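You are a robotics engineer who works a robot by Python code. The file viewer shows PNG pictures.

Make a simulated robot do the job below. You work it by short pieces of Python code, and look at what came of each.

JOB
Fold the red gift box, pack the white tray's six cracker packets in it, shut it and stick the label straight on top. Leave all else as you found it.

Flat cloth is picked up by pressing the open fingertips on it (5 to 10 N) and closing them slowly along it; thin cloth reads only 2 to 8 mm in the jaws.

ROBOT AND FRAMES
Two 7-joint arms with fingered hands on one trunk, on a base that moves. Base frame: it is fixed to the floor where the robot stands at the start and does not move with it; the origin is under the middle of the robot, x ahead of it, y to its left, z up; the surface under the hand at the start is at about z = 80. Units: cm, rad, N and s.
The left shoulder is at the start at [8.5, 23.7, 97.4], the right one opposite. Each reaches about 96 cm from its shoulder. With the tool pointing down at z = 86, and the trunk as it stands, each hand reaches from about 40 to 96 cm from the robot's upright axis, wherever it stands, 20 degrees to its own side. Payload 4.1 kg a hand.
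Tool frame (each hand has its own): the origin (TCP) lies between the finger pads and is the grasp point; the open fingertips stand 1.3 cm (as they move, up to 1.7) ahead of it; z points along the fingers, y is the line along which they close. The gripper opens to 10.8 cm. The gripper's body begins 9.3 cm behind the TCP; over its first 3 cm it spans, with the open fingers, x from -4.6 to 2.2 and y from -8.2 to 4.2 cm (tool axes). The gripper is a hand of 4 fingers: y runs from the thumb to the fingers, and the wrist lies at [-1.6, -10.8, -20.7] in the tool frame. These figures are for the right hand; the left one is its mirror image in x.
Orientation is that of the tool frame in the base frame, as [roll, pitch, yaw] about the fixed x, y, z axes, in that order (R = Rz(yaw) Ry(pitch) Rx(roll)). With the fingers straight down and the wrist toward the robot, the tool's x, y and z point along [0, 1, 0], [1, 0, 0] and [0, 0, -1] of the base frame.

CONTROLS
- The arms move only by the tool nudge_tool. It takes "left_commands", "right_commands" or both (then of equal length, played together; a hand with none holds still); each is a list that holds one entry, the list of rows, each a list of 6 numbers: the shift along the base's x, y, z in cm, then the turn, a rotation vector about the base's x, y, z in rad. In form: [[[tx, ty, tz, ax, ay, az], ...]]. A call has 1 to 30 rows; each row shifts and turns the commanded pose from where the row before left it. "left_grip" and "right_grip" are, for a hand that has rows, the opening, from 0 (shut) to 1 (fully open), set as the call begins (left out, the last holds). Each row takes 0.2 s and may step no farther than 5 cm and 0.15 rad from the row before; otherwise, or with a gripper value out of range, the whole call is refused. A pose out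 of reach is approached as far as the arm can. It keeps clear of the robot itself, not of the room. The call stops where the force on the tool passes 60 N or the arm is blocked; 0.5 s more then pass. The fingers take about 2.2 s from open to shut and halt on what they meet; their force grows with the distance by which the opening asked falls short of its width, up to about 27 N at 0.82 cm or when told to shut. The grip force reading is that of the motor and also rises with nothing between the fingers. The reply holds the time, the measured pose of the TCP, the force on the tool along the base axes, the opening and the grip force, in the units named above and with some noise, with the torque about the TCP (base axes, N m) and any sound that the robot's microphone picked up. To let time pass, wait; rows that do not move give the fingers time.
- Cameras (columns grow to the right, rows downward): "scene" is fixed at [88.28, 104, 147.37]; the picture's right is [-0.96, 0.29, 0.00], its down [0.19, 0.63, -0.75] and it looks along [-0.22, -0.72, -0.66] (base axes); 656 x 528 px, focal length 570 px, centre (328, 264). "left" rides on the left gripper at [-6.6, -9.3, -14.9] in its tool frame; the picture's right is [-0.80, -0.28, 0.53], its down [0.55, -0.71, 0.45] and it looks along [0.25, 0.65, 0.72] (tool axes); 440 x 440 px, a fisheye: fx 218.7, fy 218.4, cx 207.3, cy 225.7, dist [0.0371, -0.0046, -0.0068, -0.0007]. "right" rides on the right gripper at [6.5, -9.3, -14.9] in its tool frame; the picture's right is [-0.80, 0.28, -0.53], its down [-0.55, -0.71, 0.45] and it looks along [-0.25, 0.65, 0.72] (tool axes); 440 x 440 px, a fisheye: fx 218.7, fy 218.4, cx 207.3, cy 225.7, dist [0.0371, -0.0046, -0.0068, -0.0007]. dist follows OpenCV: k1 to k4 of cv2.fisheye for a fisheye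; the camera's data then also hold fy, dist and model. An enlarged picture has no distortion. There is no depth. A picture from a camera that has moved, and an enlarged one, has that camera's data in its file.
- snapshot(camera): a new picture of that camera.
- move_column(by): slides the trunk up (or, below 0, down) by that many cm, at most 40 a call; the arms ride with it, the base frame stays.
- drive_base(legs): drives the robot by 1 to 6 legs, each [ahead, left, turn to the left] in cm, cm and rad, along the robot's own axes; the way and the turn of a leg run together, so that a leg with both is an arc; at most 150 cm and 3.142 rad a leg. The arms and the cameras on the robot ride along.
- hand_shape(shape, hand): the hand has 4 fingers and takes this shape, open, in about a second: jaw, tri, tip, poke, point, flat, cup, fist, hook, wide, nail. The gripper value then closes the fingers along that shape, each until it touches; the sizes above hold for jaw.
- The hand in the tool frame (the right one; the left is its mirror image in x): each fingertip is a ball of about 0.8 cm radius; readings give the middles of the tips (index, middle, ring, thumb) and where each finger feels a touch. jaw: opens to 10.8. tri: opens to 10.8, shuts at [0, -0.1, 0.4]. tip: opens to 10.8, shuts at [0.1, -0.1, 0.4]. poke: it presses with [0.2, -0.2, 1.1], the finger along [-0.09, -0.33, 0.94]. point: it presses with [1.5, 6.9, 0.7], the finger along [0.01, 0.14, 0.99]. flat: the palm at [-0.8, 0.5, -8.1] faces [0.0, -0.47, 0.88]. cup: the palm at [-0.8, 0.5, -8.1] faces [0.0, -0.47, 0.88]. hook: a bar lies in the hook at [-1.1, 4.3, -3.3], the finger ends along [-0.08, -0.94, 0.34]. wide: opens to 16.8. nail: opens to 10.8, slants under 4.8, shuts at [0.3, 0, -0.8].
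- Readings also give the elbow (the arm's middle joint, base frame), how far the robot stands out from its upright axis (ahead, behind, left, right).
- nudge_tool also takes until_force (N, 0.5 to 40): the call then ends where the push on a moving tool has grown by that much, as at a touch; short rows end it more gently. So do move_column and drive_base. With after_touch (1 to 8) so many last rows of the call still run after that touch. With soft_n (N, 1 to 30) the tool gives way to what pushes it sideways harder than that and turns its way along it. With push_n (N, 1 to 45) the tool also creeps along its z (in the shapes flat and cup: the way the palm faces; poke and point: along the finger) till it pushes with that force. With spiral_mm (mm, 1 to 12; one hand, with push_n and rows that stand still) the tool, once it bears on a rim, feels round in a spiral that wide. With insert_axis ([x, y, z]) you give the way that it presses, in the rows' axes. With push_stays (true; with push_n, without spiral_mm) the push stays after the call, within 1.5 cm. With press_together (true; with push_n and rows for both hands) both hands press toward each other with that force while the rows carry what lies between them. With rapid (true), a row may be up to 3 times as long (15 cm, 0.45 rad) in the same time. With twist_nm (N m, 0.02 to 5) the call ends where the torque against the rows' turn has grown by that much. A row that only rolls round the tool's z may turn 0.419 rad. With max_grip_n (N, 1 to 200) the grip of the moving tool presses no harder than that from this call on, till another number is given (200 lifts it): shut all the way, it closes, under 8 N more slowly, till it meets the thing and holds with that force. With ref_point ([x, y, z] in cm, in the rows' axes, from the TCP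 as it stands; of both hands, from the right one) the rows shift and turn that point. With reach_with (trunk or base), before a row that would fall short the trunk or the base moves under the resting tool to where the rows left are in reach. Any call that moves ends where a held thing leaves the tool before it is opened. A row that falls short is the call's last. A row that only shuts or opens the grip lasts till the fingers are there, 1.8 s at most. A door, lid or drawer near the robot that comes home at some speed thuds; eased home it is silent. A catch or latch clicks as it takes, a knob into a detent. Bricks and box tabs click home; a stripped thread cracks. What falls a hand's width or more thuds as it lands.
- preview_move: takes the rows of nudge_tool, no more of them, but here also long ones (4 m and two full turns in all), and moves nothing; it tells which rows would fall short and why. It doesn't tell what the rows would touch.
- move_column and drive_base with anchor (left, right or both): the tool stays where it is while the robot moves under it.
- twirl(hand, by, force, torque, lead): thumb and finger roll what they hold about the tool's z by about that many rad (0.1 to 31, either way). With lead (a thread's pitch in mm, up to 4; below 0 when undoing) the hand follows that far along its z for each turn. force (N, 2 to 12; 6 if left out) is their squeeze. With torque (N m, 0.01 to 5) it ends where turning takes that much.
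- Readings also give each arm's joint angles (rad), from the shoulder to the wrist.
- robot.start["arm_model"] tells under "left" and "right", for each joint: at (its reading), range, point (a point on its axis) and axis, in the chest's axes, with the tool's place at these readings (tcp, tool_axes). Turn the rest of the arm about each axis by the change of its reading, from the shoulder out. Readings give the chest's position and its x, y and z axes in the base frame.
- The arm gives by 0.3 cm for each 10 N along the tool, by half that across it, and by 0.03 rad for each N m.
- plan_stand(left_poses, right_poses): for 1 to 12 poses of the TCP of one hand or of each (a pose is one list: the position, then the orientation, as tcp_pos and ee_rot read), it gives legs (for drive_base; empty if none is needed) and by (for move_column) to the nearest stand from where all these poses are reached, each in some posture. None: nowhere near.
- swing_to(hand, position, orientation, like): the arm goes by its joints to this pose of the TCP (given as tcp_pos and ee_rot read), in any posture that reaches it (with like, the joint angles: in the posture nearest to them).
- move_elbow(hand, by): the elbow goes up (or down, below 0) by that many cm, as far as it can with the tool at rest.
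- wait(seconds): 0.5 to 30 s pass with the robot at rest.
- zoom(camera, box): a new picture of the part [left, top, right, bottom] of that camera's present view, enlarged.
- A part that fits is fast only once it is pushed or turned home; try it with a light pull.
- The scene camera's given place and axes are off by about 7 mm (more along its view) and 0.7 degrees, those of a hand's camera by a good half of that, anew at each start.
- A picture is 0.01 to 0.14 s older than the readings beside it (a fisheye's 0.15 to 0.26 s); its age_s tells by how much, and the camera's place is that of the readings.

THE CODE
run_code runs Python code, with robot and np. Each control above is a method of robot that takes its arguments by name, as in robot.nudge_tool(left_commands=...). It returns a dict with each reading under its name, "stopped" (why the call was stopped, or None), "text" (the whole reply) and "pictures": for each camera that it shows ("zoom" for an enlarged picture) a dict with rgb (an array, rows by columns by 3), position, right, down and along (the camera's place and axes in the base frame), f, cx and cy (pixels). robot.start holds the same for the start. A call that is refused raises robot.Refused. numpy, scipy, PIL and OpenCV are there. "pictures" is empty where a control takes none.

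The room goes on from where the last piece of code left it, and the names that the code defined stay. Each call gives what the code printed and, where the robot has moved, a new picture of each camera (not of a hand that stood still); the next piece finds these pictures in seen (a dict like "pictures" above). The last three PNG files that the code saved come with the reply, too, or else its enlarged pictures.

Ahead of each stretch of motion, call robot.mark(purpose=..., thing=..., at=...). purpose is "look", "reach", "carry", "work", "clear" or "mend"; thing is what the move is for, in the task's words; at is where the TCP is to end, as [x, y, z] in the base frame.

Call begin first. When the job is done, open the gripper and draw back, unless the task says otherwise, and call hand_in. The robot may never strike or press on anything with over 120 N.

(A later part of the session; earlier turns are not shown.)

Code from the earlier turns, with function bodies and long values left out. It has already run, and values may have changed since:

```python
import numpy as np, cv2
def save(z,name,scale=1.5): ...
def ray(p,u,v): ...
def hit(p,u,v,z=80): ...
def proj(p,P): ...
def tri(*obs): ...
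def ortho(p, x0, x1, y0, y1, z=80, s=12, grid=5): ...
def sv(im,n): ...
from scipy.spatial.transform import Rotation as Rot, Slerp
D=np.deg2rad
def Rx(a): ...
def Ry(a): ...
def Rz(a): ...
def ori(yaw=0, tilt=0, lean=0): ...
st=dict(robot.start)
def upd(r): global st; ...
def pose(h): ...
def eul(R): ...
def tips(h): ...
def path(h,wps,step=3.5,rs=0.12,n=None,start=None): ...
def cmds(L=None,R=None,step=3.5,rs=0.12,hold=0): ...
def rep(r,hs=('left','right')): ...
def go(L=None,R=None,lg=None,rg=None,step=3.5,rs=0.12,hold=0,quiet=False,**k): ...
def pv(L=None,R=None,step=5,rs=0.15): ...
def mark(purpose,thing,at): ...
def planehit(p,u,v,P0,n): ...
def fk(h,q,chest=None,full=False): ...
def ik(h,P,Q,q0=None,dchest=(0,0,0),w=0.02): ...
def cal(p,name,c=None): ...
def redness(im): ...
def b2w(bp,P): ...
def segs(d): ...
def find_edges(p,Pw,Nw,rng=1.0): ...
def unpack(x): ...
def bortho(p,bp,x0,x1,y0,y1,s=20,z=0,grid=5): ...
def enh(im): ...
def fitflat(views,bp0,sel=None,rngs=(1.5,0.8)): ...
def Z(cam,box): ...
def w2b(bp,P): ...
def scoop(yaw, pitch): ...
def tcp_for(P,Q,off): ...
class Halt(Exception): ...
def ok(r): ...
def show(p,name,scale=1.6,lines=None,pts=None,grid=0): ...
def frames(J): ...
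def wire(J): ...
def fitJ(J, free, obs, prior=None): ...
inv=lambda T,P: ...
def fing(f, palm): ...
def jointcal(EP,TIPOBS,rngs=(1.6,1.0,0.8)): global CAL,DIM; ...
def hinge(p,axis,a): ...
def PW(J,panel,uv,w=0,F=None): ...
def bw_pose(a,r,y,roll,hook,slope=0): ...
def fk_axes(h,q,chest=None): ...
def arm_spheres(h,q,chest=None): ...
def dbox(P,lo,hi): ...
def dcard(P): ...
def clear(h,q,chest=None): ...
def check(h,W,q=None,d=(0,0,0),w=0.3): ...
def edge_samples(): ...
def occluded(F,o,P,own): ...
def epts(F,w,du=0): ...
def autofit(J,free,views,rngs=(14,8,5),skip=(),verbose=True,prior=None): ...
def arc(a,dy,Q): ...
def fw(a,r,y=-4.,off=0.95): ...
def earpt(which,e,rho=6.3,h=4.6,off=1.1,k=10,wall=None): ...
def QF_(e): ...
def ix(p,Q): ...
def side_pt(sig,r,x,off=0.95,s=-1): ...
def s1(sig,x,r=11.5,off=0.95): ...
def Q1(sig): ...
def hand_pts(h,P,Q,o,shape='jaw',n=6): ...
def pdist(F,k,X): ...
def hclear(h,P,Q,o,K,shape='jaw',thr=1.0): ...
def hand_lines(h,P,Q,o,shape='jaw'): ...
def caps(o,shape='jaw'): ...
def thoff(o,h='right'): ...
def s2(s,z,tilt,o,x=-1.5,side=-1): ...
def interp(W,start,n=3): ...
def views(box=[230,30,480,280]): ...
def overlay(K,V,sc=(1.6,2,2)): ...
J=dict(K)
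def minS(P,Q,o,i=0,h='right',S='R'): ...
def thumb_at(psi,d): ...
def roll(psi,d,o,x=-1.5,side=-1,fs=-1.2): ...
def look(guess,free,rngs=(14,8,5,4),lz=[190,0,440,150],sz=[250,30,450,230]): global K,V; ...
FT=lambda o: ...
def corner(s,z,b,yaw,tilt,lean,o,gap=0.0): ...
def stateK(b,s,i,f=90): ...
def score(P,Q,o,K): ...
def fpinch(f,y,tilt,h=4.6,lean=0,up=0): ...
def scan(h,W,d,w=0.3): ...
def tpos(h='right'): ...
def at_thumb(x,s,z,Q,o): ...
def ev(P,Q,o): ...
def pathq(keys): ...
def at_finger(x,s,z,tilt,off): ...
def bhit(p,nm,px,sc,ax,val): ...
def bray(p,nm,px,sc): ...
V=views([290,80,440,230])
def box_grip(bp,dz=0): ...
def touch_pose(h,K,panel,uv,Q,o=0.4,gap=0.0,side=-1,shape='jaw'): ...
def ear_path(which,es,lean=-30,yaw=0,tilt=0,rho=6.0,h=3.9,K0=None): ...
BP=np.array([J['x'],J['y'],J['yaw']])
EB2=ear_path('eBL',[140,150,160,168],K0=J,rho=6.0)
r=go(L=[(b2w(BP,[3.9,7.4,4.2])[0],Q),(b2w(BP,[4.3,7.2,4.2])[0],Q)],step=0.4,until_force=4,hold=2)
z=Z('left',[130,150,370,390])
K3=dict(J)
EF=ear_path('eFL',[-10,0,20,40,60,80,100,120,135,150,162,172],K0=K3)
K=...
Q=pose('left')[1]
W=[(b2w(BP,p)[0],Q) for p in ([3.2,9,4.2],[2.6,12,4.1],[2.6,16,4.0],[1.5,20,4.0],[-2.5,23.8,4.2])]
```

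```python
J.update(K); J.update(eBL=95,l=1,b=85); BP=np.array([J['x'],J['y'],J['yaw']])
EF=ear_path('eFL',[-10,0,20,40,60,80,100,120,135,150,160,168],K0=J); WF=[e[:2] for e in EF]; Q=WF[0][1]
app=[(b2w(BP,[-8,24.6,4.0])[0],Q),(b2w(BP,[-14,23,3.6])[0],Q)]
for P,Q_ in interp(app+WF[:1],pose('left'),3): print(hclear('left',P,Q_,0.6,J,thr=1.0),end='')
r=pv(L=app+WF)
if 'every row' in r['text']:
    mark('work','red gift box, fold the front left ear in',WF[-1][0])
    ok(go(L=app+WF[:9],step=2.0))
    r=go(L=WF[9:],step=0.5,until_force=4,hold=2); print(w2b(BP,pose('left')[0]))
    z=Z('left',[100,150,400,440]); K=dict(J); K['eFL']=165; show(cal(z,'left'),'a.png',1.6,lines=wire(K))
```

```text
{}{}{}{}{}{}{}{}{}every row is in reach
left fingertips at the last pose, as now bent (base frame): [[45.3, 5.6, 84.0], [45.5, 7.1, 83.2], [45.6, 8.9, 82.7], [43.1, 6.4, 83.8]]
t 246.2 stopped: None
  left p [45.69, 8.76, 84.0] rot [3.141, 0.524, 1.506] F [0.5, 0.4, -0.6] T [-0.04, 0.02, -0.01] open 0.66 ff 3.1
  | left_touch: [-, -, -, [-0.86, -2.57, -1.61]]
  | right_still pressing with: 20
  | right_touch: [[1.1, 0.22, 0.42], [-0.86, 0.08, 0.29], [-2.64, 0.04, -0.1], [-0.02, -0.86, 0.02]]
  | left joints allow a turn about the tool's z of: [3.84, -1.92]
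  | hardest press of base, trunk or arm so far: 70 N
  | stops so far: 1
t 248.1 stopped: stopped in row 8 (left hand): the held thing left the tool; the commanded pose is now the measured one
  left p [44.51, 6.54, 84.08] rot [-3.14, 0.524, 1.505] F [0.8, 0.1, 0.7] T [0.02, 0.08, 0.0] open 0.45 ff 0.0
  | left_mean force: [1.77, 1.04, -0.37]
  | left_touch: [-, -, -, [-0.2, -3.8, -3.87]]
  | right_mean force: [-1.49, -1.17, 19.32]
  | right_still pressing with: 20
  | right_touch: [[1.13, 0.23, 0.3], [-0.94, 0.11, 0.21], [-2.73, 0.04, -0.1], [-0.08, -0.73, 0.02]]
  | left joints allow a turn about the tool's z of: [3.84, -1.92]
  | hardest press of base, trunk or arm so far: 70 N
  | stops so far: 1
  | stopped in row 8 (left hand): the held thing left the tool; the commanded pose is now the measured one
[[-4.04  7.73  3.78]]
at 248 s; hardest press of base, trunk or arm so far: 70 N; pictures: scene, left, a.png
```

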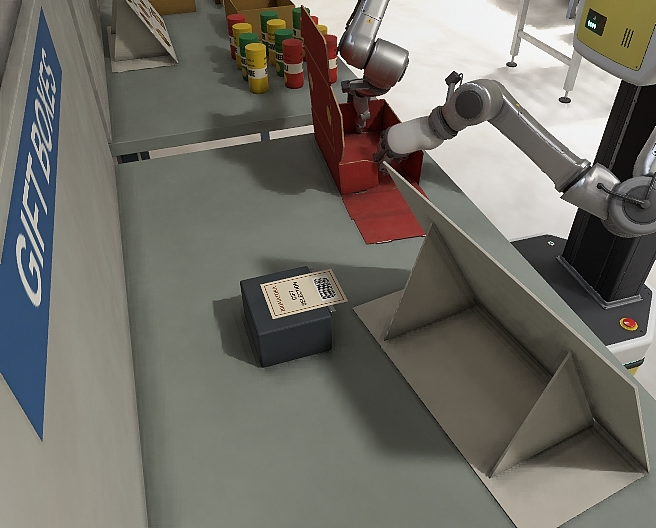

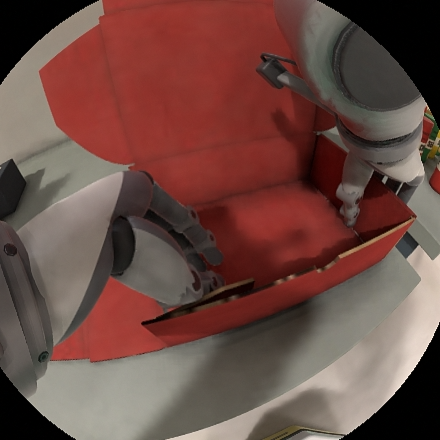

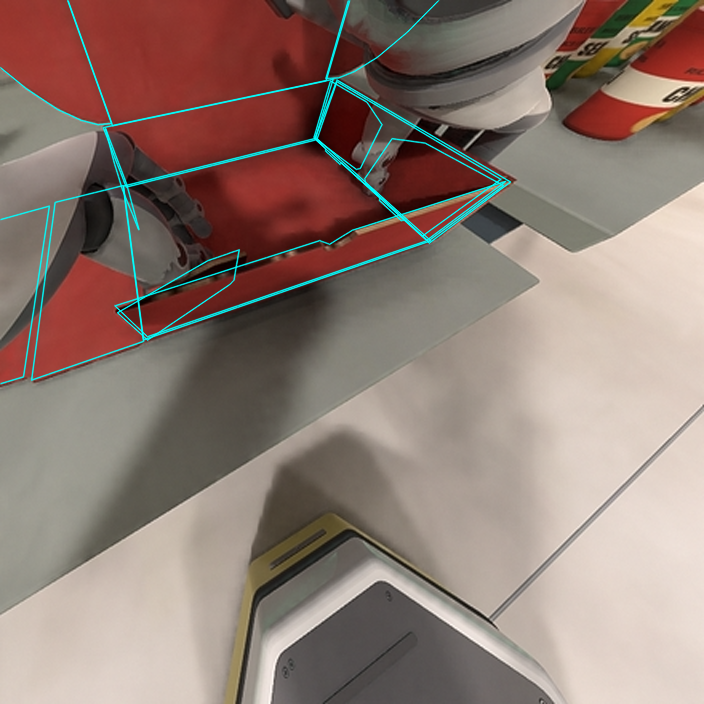

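```python
J['eFL']=95
Q=pose('left')[1]
WO=[(b2w(BP,p)[0],Q) for p in ([-3.7,8.5,5.6],[-3.2,9.8,7.8],[-2.9,11.3,9.8],[-2.5,15,11])]
for P,Q_ in interp(WO,pose('left'),2): print({k:v for k,v in hclear('left',P,Q_,0.6,J,thr=1.0).items() if k!='eFL'},end='')
print()
oL=4.8
def lfing(x,s,z,Q,k=1,o=oL):
    off=FT(o)[k]*[-1,1,1]; return (tcp_for(b2w(BP,[x,13.17-s,z-0.05])[0],Q,off),Q)
def lroll(t):
    S=Slerp([0,1],Rot.from_matrix([Rz(BP[2])@ori(0,0,-55),Rz(BP[2])@ori(-90,36,0)])); return S(t).as_matrix()
def arcp(sig,r,off=0.85): a=D(sig); return (-r*np.cos(a)-off*np.sin(a),-0.28+r*np.sin(a)-off*np.cos(a))
def tip_at(psi,d):
    a=D(psi); return (0.15+0.6*np.sin(a/2)+d*np.sin(a)-0.9*np.cos(a), 7.65+0.6*np.cos(a/2)+d*np.cos(a)+0.9*np.sin(a))
KEY=[(30,0,lfing(1.5,*arcp(30,14.6),lroll(0),0)),(45,0,lfing(1,*arcp(45,14),lroll(0.15),0)),(60,0,lfing(0,*arcp(60,13.5),lroll(0.42),0)),(75,3,lfing(-1,*arcp(75,13.2),lroll(0.72),0)),(90,8,lfing(-1.5,*tip_at(8,4.9),lroll(1),0))]
for psi,d,ti in ((35,4.9,33),(60,4.9,26),(90,4.9,16),(120,5.1,6),(140,5.7,-1),(152,6.3,-4)): KEY.append((90,psi,lfing(0.3,*tip_at(psi,d),Rz(BP[2])@ori(-90,ti,0))))
for sL,iL,(P,Q) in KEY:
    K=dict(J); K.update(sL=sL,iL=iL); print(sL,iL,w2b(BP,P)[0].round(1),hclear('left',P,Q,oL,K,thr=1.2))
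check('left',WO[-1:]+[lfing(1.5,-18,7,lroll(0),0)]+[k[2] for k in KEY])
```

```text
{'eBL': ('ri1', 0.1)}{'eBL': ('ri2', 0.4)}{'eBL': ('ri2', 0.8)}{}{}{}{}{}
30 0 [-1.7 27.2  5.8] {'iL': ('ix2', -0.2)}
45 0 [-1.9 25.1  8. ] {'iL': ('ix2', -0.1)}
60 0 [-1.9 22.9  9.4] {'iL': ('ix2', -0.2)}
75 3 [-1.5 20.2 10.5] {'iL': ('ix2', 0.1)}
90 8 [-0.6 16.1 11.7] {'iL': ('mi3', -0.2)}
90 35 [-0.7 13.7 11.3] {'iL': ('ix3', -0.3)}
90 60 [-0.7 12.  10.4] {'sL': ('th2', 0.8), 'iL': ('ix3', -0.3)}
90 90 [-0.7 10.9  8.5] {'eFL': ('th2', 1.0), 'sL': ('th2', -0.2), 'iL': ('ix3', -0.2)}
90 120 [-0.7 10.9  6.2] {'eFL': ('th2', 0.9), 'sL': ('th2', -0.1), 'iL': ('ix3', -0.1)}
90 140 [-0.7 11.3  4.5] {'sL': ('th2', 0.4), 'iL': ('mi3', -0.0)}
90 152 [-0.7 11.8  3.3] {'sL': ('th2', 1.0), 'iL': ('ix3', 0.0)}
[46.5 13.7 91.3] err 0.0 [ 0.62  0.64 -0.47  2.03  0.78 -1.32  1.05] elb [13. 45. 92.] wr [ 37.  26. 108.] {'tubes': 61.7, 'table': 11.4, 'card': 18.5}
[48.37 30.72 86.8 ] err 0.0 [ 0.39  0.64  0.04  1.66  1.38 -1.18  0.47] elb [ 6. 47. 88.] wr [39. 49. 97.] {'tubes': 81.5, 'table': 8.1, 'card': -0.4}
[48.06 25.8  86.08] err 0.0 [ 0.38  0.58 -0.02  1.74  1.28 -1.14  0.55] elb [ 5. 45. 87.] wr [38. 44. 97.] {'tubes': 76.6, 'table': 7.3, 'card': 2.2}
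[47.75 23.78 88.35] err 0.0 [ 0.42  0.58 -0.01  1.73  1.39 -1.16  0.32] elb [ 7. 45. 87.] wr [40. 44. 98.] {'tubes': 74.2, 'table': 9.7, 'card': 4.9}
[47.55 21.59 89.71] err 0.0 [ 0.5   0.54  0.02  1.63  1.59 -1.27 -0.17] elb [10. 43. 88.] wr [43. 43. 98.] {'tubes': 71.1, 'table': 8.2, 'card': 4.9}
[47.81 18.86 90.75] err 0.0 [ 0.63  0.5   0.02  1.48  1.72 -1.46 -0.65] elb [14. 41. 91.] wr [ 47.  41. 100.] {'tubes': 67.3, 'table': 7.5, 'card': 2.1}
[48.47 14.65 92.  ] err 0.0 [ 0.77  0.45 -0.04  1.36  1.76 -1.61 -1.03] elb [18. 38. 94.] wr [ 51.  35. 102.] {'tubes': 62.3, 'table': 9.1, 'card': 1.7}
[48.22 12.29 91.64] err 0.0 [ 0.78  0.43 -0.09  1.41  1.71 -1.59 -0.99] elb [18. 37. 93.] wr [ 51.  33. 103.] {'tubes': 59.5, 'table': 9.1, 'card': 4.2}
[48.11 10.6  90.65] err 0.0 [ 0.8   0.42 -0.16  1.45  1.61 -1.58 -0.93] elb [19. 36. 94.] wr [ 51.  29. 105.] {'tubes': 56.6, 'table': 9.7, 'card': 7.3}
[48.04  9.5  88.77] err 0.0 [ 0.83  0.42 -0.27  1.48  1.49 -1.58 -0.87] elb [20. 36. 94.] wr [ 51.  25. 106.] {'tubes': 53.7, 'table': 10.4, 'card': 10.9}
[48.04  9.46 86.54] err 0.0 [ 0.86  0.42 -0.37  1.49  1.38 -1.61 -0.82] elb [21. 35. 95.] wr [ 50.  22. 106.] {'tubes': 51.7, 'table': 10.8, 'card': 13.9}
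[48.07  9.89 84.82] err 0.0 [ 0.88  0.41 -0.45  1.48  1.3  -1.62 -0.8 ] elb [21. 35. 95.] wr [ 50.  20. 106.] {'tubes': 50.7, 'table': 10.8, 'card': 15.7}
[48.1  10.44 83.58] err 0.0 [ 0.88  0.42 -0.48  1.47  1.27 -1.63 -0.8 ] elb [21. 35. 95.] wr [ 50.  20. 105.] {'tubes': 50.7, 'table': 10.0, 'card': 16.0}
at 248 s; hardest press of base, trunk or arm so far: 70 N; pictures: none, as the robot has not moved
```

```python
pr_,Rr=pose('right'); GR=(w2b(BP,pr_)[0],Rz(-BP[2])@Rr)
piv=b2w(BP,[0,-13.17,-0.3])[0]; Y2=9.0
BP2=np.r_[piv[:2]+(Rz(Y2)@[0,13.17,0])[:2],Y2]; print(BP2)
mark('clear','red gift box, left ears',WO[-1][0])
ok(go(L=WO[:3],step=1.5))
BP1=BP.copy(); BP=BP2.copy()
QA=Rz(BP[2])@ori(0,0,-52); A0=lfing(1.5,-19.5,7.4,QA,0)
g=box_grip(BP2); print(check('left',[A0,lfing(1.5,*arcp(30,14.6),QA,0),lfing(-1,*arcp(75,13.2),lroll(0.72),0),lfing(-1.5,*tip_at(8,4.9),lroll(1),0)]))
mid=(b2w(BP,[-1,26,11])[0],Rz(BP[2])@ori(0,0,-45))
r=pv(L=[WO[-1],mid,A0],R=[pr_+[0,0,1.0],(g[0]+[0,0,1.0],g[1])])
if 'every row' in r['text']:
    mark('reach','red gift box, left side wall from below',A0[0])
    ok(go(L=[WO[-1],mid,A0],R=[pr_+[0,0,1.0],(g[0]+[0,0,1.0],g[1])],lg=oL/10.8,step=2.2))
    J.update(x=BP[0],y=BP[1],yaw=BP[2])
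    look({},['x','y','yaw','f','b','l'],rngs=(14,10,6,4),lz=[160,140,400,380],sz=[290,100,470,280])
```

```text
[45.18 -1.56  9.  ]
t 249.8 stopped: None
  left p [45.93, 10.14, 90.09] rot [3.141, 0.524, 1.506] F [0.5, 0.7, -0.5] T [0.02, -0.02, 0.01] open 0.51 ff 0.0
  | right_still pressing with: 20
  | right_touch: [[1.08, 0.14, 0.33], [-0.98, 0.12, 0.26], [-2.62, 0.09, -0.04], [0.02, -0.82, -0.01]]
  | left joints allow a turn about the tool's z of: [3.84, -1.92]
  | hardest press of base, trunk or arm so far: 70 N
  | stops so far: 1
[38.25 31.38 87.25] err 0.0 [ 0.05  0.68  0.07  2.14  1.09 -1.08  0.85] elb [-7. 50. 86.] wr [25. 47. 99.] {'tubes': 82.1, 'table': 9.0, 'card': 10.2}
[39.25 25.03 86.13] err 0.0 [ 0.1   0.56 -0.05  2.17  0.89 -1.1   0.93] elb [-5. 46. 83.] wr [26. 40. 98.] {'tubes': 75.7, 'table': 7.8, 'card': 10.3}
[40.52 18.19 90.75] err 0.0 [ 0.34  0.5   0.04  1.97  1.53 -1.25 -0.35] elb [ 4. 43. 85.] wr [ 35.  39. 100.] {'tubes': 67.0, 'table': 11.7, 'card': 12.6}
[42.08 14.22 92.  ] err 0.0 [ 0.5   0.48 -0.03  1.85  1.63 -1.38 -0.74] elb [10. 41. 87.] wr [ 40.  35. 102.] {'tubes': 62.1, 'table': 9.0, 'card': 10.2}
[ 0.5   0.48 -0.03  1.85  1.63 -1.38 -0.74]
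every row is in reach
left fingertips at the last pose, as now bent (base frame): [[39.4, 30.5, 87.6], [39.1, 31.7, 86.3], [39.0, 33.1, 85.1], [37.0, 30.9, 87.1]]
right fingertips at the last pose, as now bent (base frame): [[46.0, -15.0, 81.5], [44.1, -15.4, 81.5], [42.3, -15.8, 81.9], [44.7, -13.4, 81.6]]
t 253.7 stopped: None
  left p [38.08, 31.38, 87.31] rot [3.14, 0.915, 1.729] F [0.8, 0.1, 0.5] T [-0.04, -0.02, 0.0] open 4.46 ff 0.0
  right p [45.01, -14.72, 81.76] rot [3.077, -0.003, 0.205] F [0.1, 0.8, 3.9] T [-0.04, -0.01, -0.15] open 0.47 ff 27.2
  | right_touch: [[0.87, 0.18, 0.38], [-0.91, 0.03, 0.25], [-2.66, -0.23, -0.12], [-0.02, -0.8, 0.18]]
  | left joints allow a turn about the tool's z of: [3.665, -2.269]
  | right joints allow a turn about the tool's z of: [4.189, -3.316]
  | hardest press of base, trunk or arm so far: 70 N
  | stops so far: 1
x=46.07(0.0) y=-1.50(0.0) yaw=4.63(0.1) f=88.59(0.3) b=84.99(0.5) l=-1.04(0.7) n [85, 132, 2, 102] med 0.51
at 254 s; hardest press of base, trunk or arm so far: 70 N; pictures: scene, right, left, a.png, b.png, c.png
```

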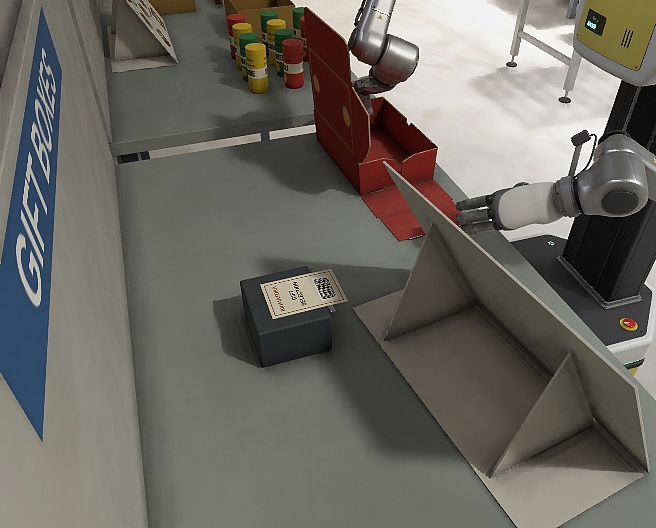

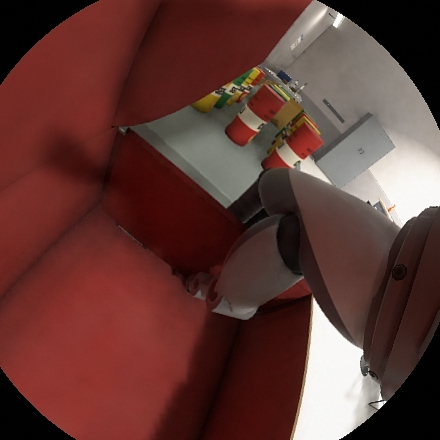

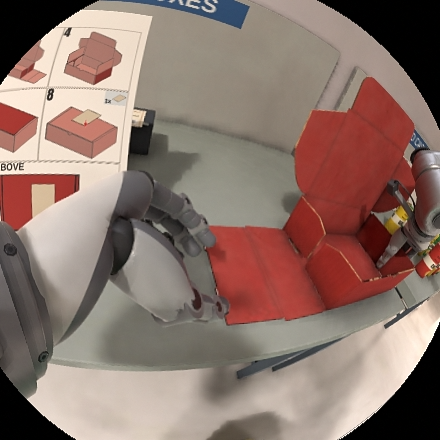

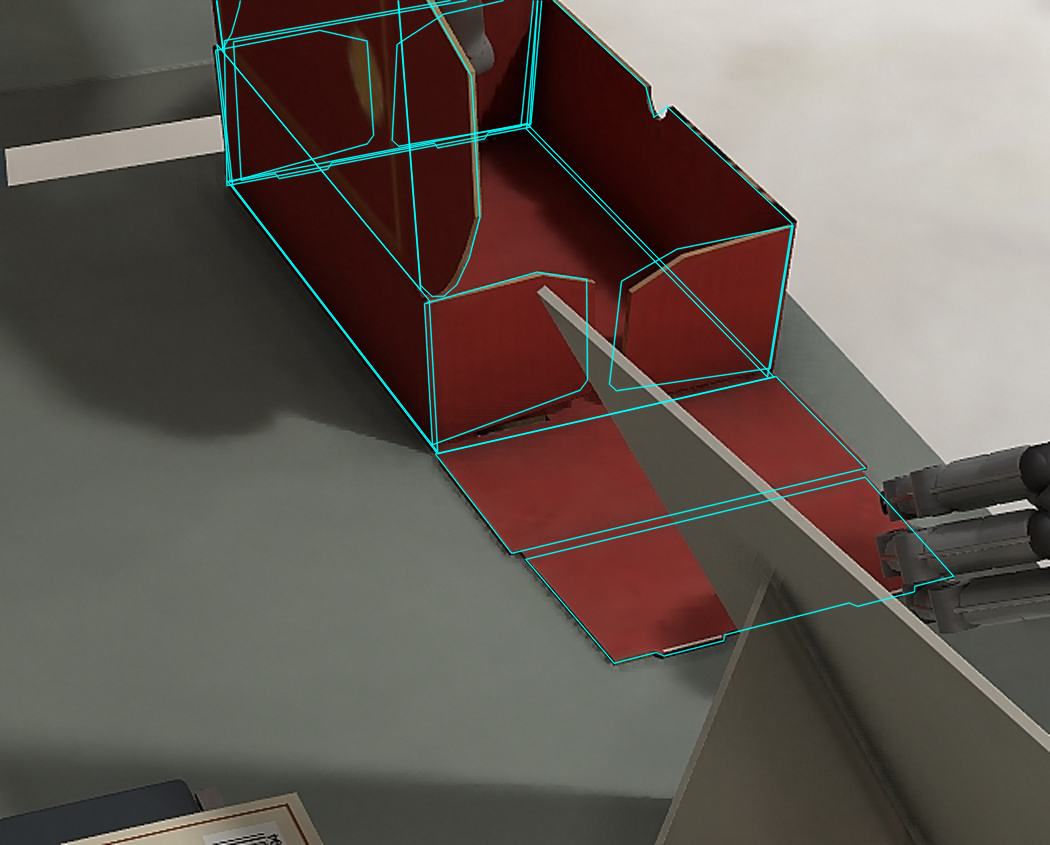

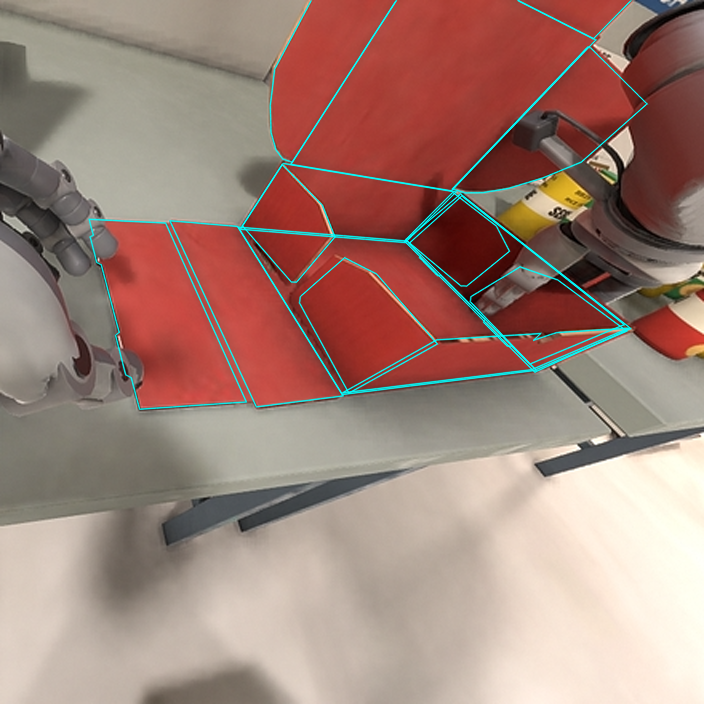

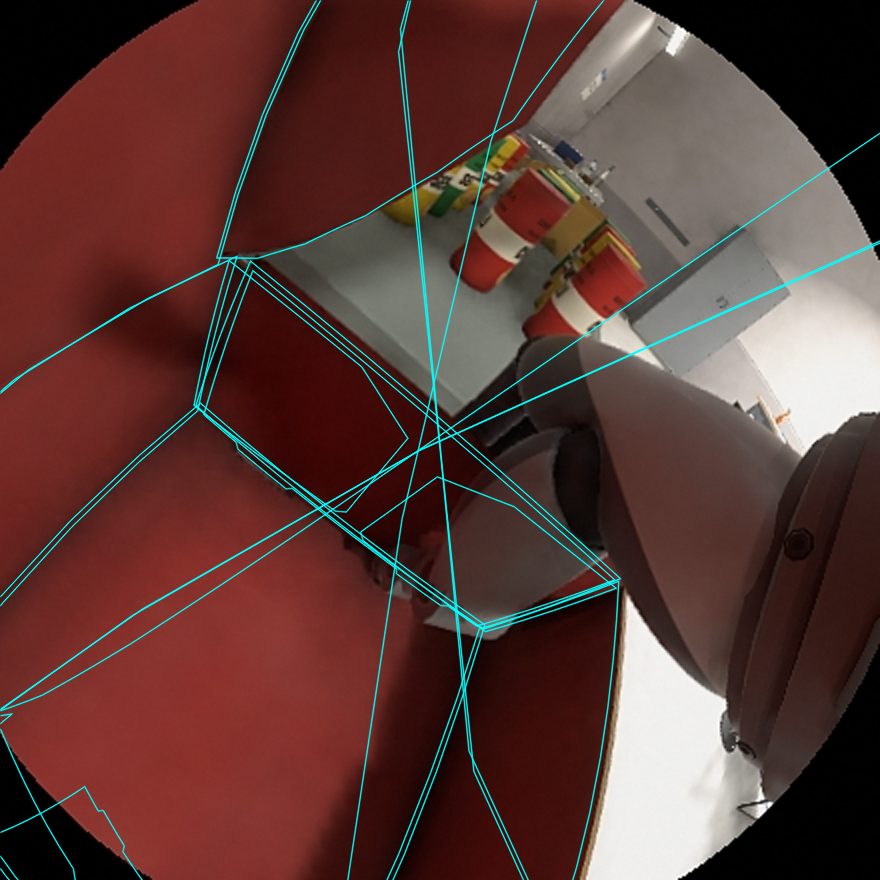

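```python
J.update(K); J.update(eFL=86,eBL=92); BP=np.array([J['x'],J['y'],J['yaw']])
zc1=Z('left',[0,130,120,250]); save(zc1,'a.png',2); zc2=Z('left',[0,10,170,180]); save(zc2,'b.png',2)
print(st['right_fingertips'],tpos())
```

```text
[[0.92, 0.69, 0.53], [-0.98, 0.52, 0.44], [-2.74, 0.36, -0.03], [0.0, -1.35, 0.17]] [[-1.12 -0.52  0.98]
 [-3.03 -0.58  1.05]
 [-4.8  -0.61  1.5 ]
 [-2.29  1.41  1.2 ]]
at 254 s; hardest press of base, trunk or arm so far: 70 N; pictures: a.png, b.png
```

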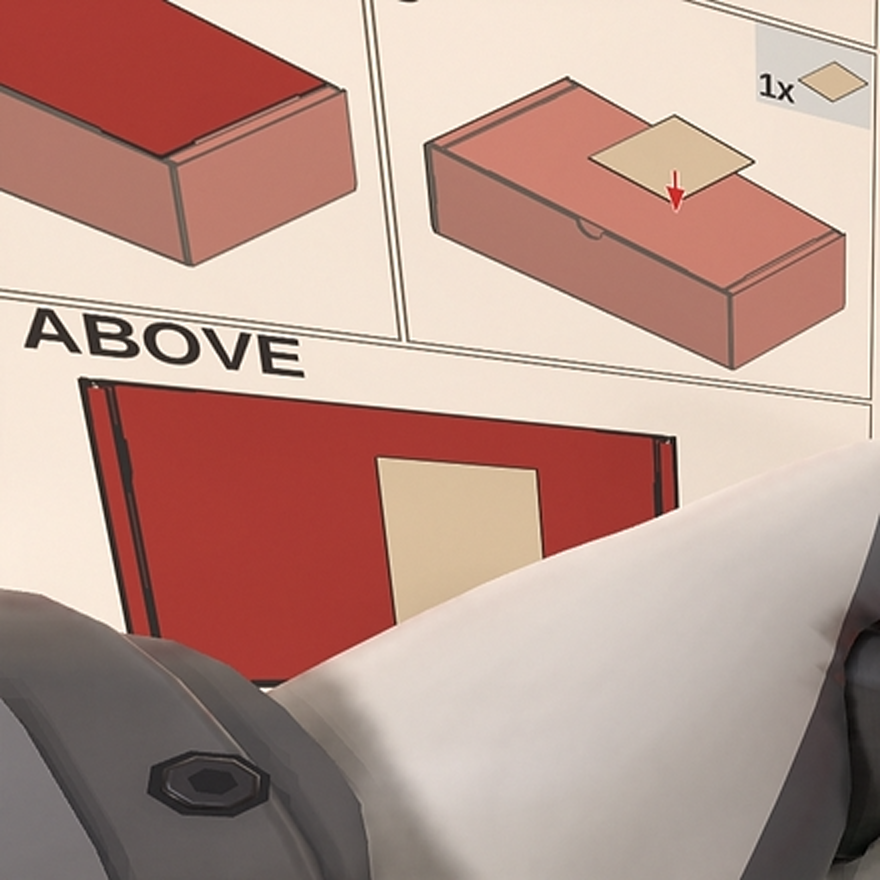

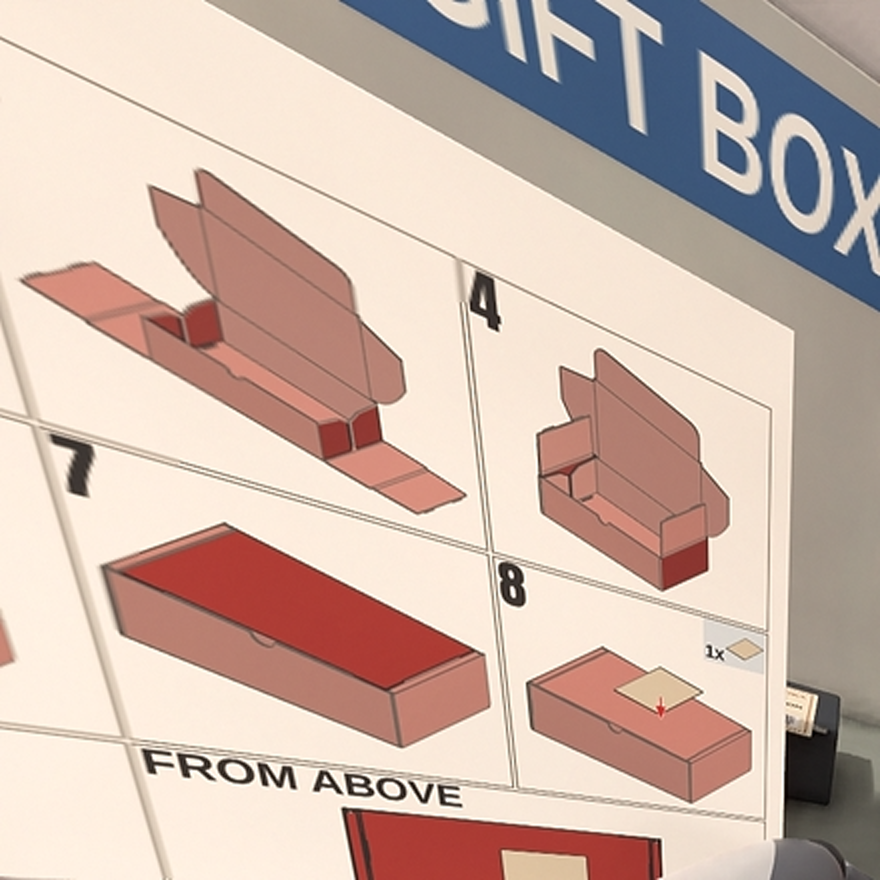

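```python
pr_,Rr=pose('right'); piv=b2w(BP,[-2.3,-13.17,-0.3])[0]; ax=Rz(9)@[1,0,0]
def tilted(a): M=Rot.from_rotvec(ax*D(a)).as_matrix(); return (piv+M@(pr_-piv)+[0,0,0.15],M@Rr)
e=tilted(16)
mark('work','red gift box, tip it to lift the left flap',e[0])
ok(go(R=[tilted(8),e],rs=0.05,hold=1))
look(dict(yaw=8,x=45.4,roll=11,z=82.8,y=-1.8),['x','y','z','roll','pitch','yaw','sL'],rngs=(20,14,10,6,4),lz=[160,100,420,360],sz=[290,70,490,270])
```

```text
t 256.3 stopped: None
  right p [44.99, -15.12, 81.83] rot [-2.935, -0.015, 0.203] F [-0.8, -0.1, 0.4] T [-0.12, -0.07, 0.04] open 0.33 ff 26.8
  | right_touch: [[0.8, 0.06, 0.51], [-1.0, 0.0, 0.41], [-2.82, -0.19, 0.05], [-0.03, -0.97, 0.09]]
  | right joints allow a turn about the tool's z of: [6.283, -3.84]
  | hardest press of base, trunk or arm so far: 70 N
  | stops so far: 1
x=44.42(0.0) y=-2.41(0.0) z=80.32(0.0) roll=-0.57(0.2) pitch=-0.05(0.1) yaw=12.79(0.1) sL=8.53(0.5) n [41, 75, 3, 76] med 0.39
at 256 s; hardest press of base, trunk or arm so far: 70 N; pictures: scene, right, a.png, b.png, c.png
```

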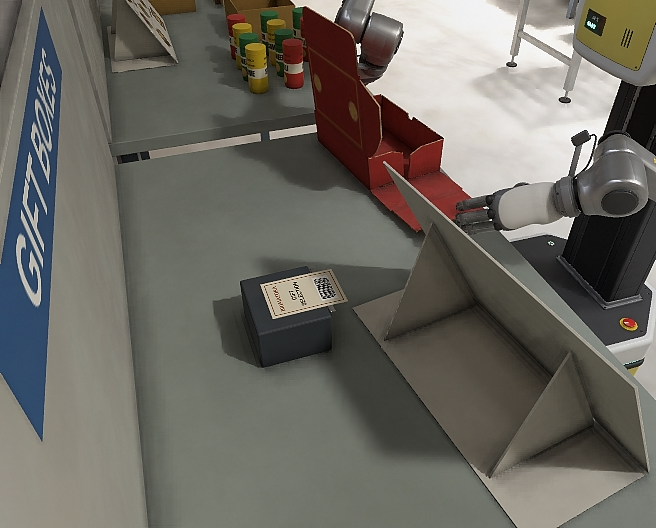

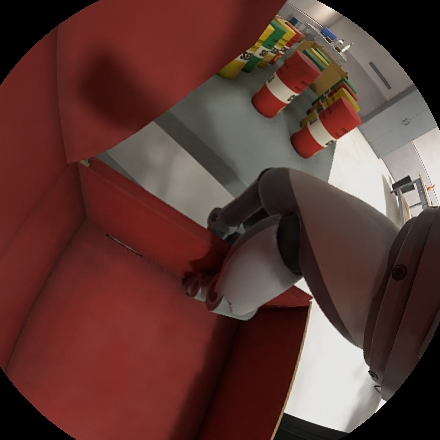

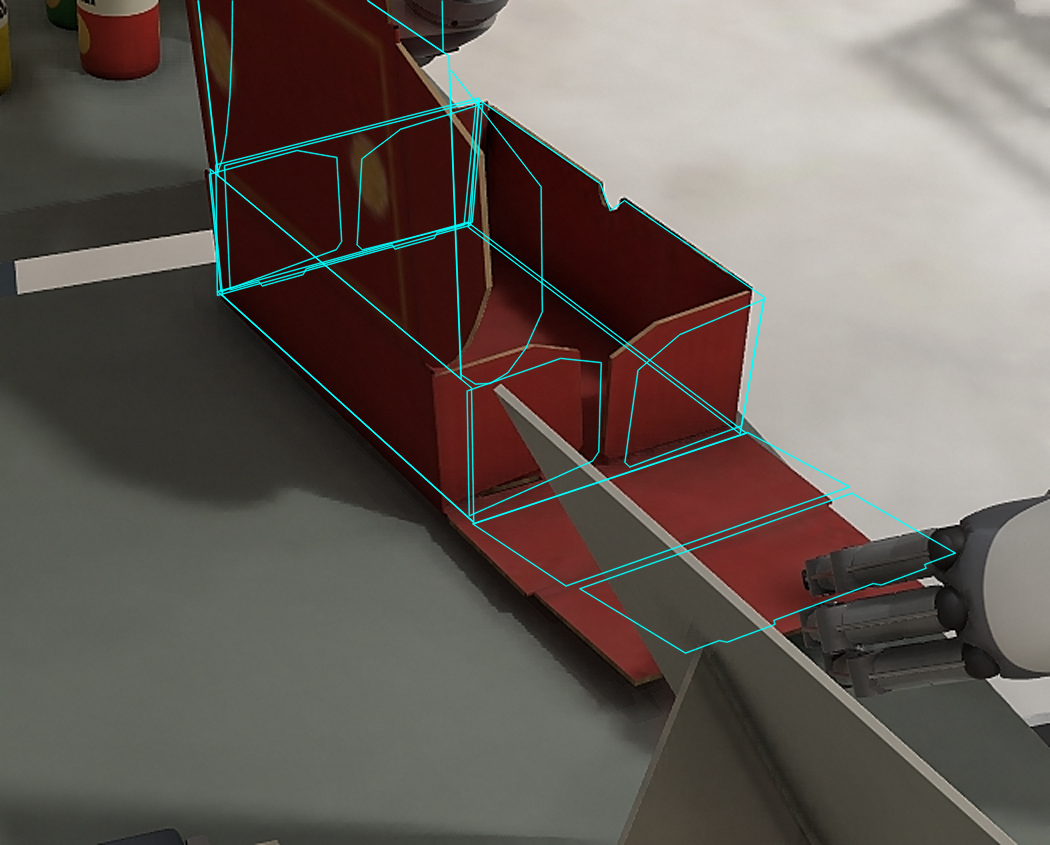

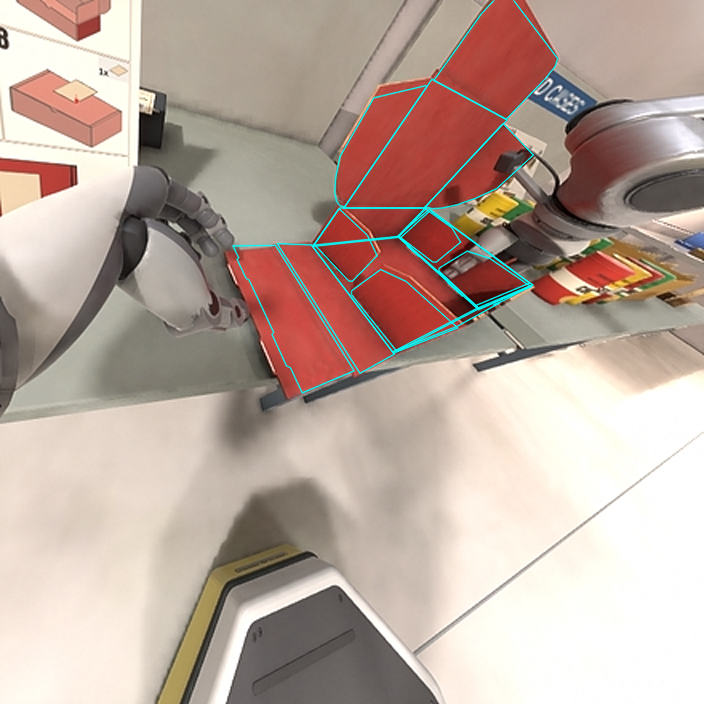

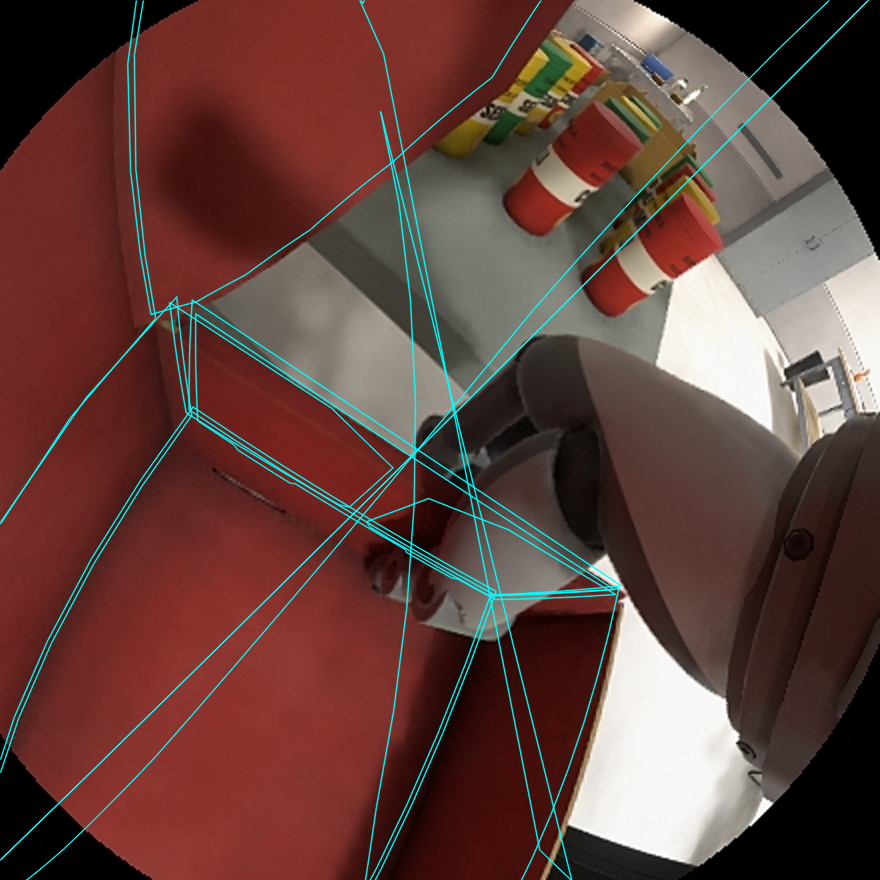

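```python
zs=V[0][1]; zl=V[3][1]
K=dict(J); K.update(yaw=9,x=45.2,y=-2,roll=3,z=81,sL=0)
obs=[(zs,'scene',1.6,'floor',(8.45,13.25),(443,510)),(zs,'scene',1.6,'b',(16.35,12.95),(433,372)),(zs,'scene',1.6,'f',(-16.36,12.95),(752,290)),(zs,'scene',1.6,'f',(-15.3,0),(613,208)),(zs,'scene',1.6,'f',(-16.36,-12.95),(485,103)),(zs,'scene',1.6,'floor',(8.45,-13.25),(220,293)),(zs,'scene',1.6,'sL',(8.55,21.2),(528,596)),(zs,'scene',1.6,'iL',(7.88,29.43),(637,685)),(zs,'scene',1.6,'sL',(-8.55,21.2),(832,502)),(zl,'left',1.6,'iL',(7.88,29.43),(225,251)),(zl,'left',1.6,'iL',(-7.88,29.43),(290,400))]
K=fitJ(K,['x','y','z','roll','pitch','yaw'],obs)
K=autofit(K,['x','y','z','roll','pitch','yaw','sL','b','f','l'],V,rngs=(6,4)); overlay(K,[V[0],V[3],V[2]],(1.6,1.6,2))
print(PW(K,'iL',[(7.88,29.43),(0,29.43),(-7.88,29.43)])); print(tips('left'))
```

```text
{'x': 44.24, 'y': -3.57, 'z': 79.83, 'roll': 1.11, 'pitch': 0.95, 'yaw': 9.41}
res [ 5.   6.   4.1  5.   0.6  2.6  2.   1.5  3.7  5.5 13.7]
x=44.51(0.0) y=-2.98(0.1) z=80.22(0.0) roll=0.44(0.2) pitch=1.70(0.2) yaw=10.57(0.1) sL=-0.77(0.7) b=86.46(0.5) f=89.29(0.4) l=-2.47(1.1) n [61, 38, 5, 38] med 0.37
[[46.84 27.22 79.99]
 [39.14 25.78 80.23]
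 [31.44 24.35 80.46]]
[[41.32 31.02 87.75]
 [41.16 32.13 86.38]
 [40.98 33.57 85.07]
 [34.94 30.86 86.83]]
at 256 s; hardest press of base, trunk or arm so far: 70 N; pictures: a.png, b.png, c.png
```

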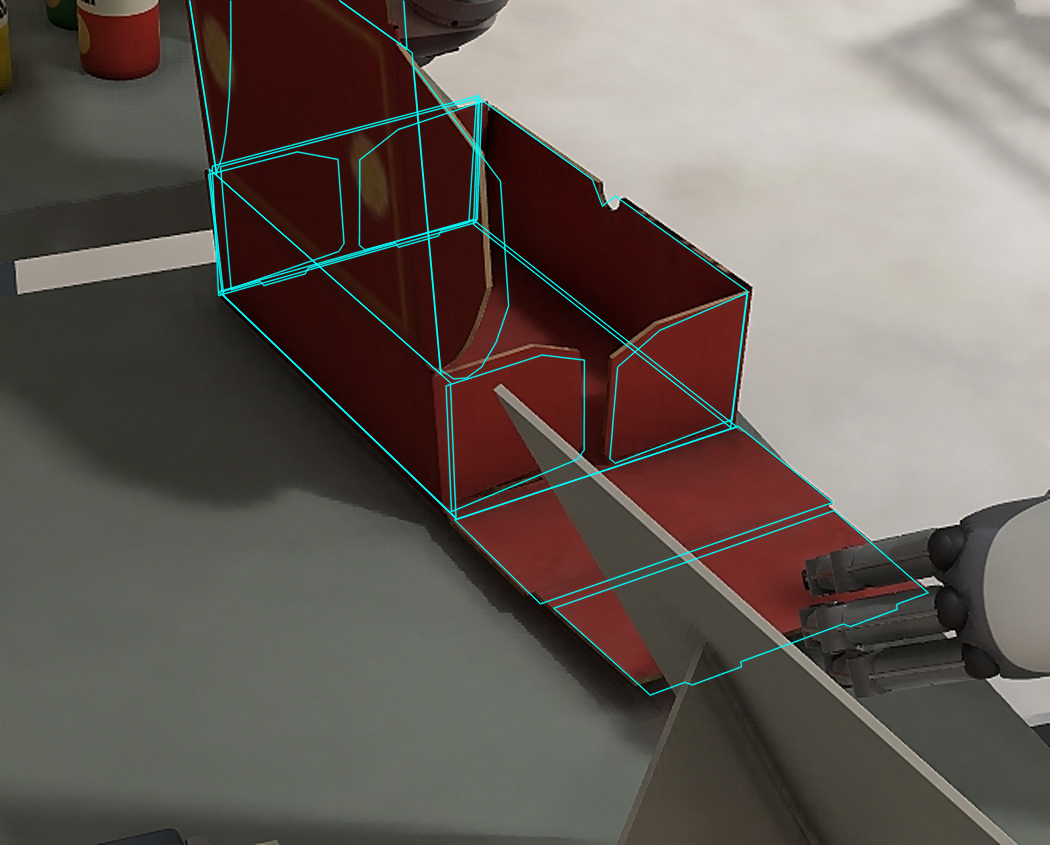

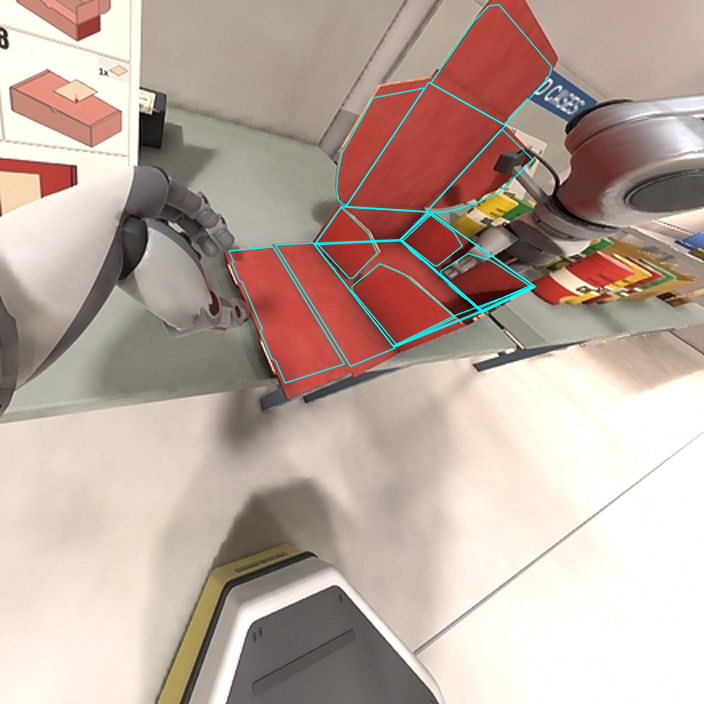

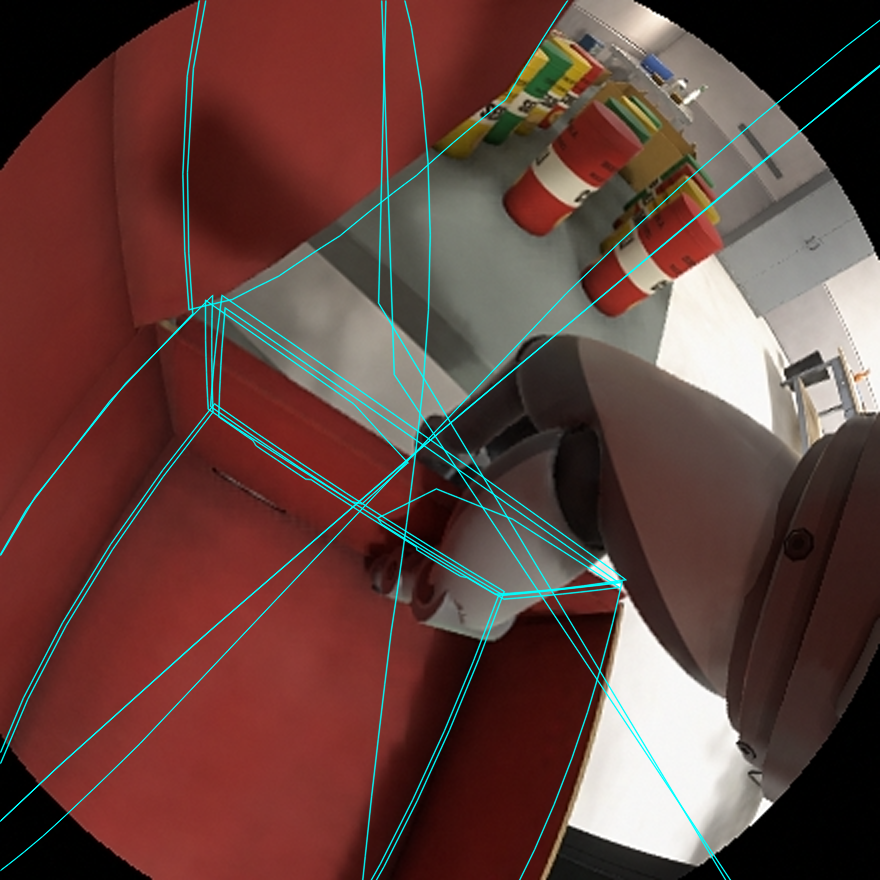

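```python
pr2=V[2][1]
obs2=obs+[(pr2,'right',2,'b',(16.35,-12.05),(137,327)),(pr2,'right',2,'floor',(4.2,-12.3),(248,490)),(pr2,'right',2,'f',(-16.36,-12.95),(620,600))]*2
K=dict(J); K.update(yaw=9,x=45.2,y=-2,roll=3,z=81,sL=0)
K=fitJ(K,['x','y','z','roll','pitch','yaw','f','b','sL'],obs2)
K=autofit(K,['x','y','z','roll','pitch','yaw','sL','b','f','l'],V,rngs=(6,4)); overlay(K,[V[0],V[3],V[2]],(1.6,1.6,2))
print(PW(K,'iL',[(7.88,29.43),(0,29.43),(-7.88,29.43)])); print(PW(K,'floor',[(8.45,-13.25),(-8.45,-13.25)]))
```

```text
{'x': 45.21, 'y': -1.4, 'z': 81.03, 'roll': 2.29, 'pitch': 0.88, 'yaw': 9.5, 'f': 86.93, 'b': 83.41, 'sL': -0.62}
res [ 4.7  2.   2.8  3.3  0.7  2.7  2.2  2.6  1.1 11.7 26.2 10.6  2.4  5.8
 10.6  2.4  5.8]
x=45.06(0.0) y=-1.43(0.1) z=81.02(0.1) roll=2.15(0.2) pitch=0.33(0.2) yaw=9.09(0.2) sL=-0.01(0.5) b=83.29(0.6) f=89.32(0.4) l=0.89(0.8) n [86, 43, 4, 35] med 0.36
[[48.18 28.68 82.07]
 [40.45 27.44 82.11]
 [32.72 26.2  82.16]]
[[ 55.43 -13.1   80.48]
 [ 38.85 -15.75  80.57]]
at 256 s; hardest press of base, trunk or arm so far: 70 N; pictures: a.png, b.png, c.png
```

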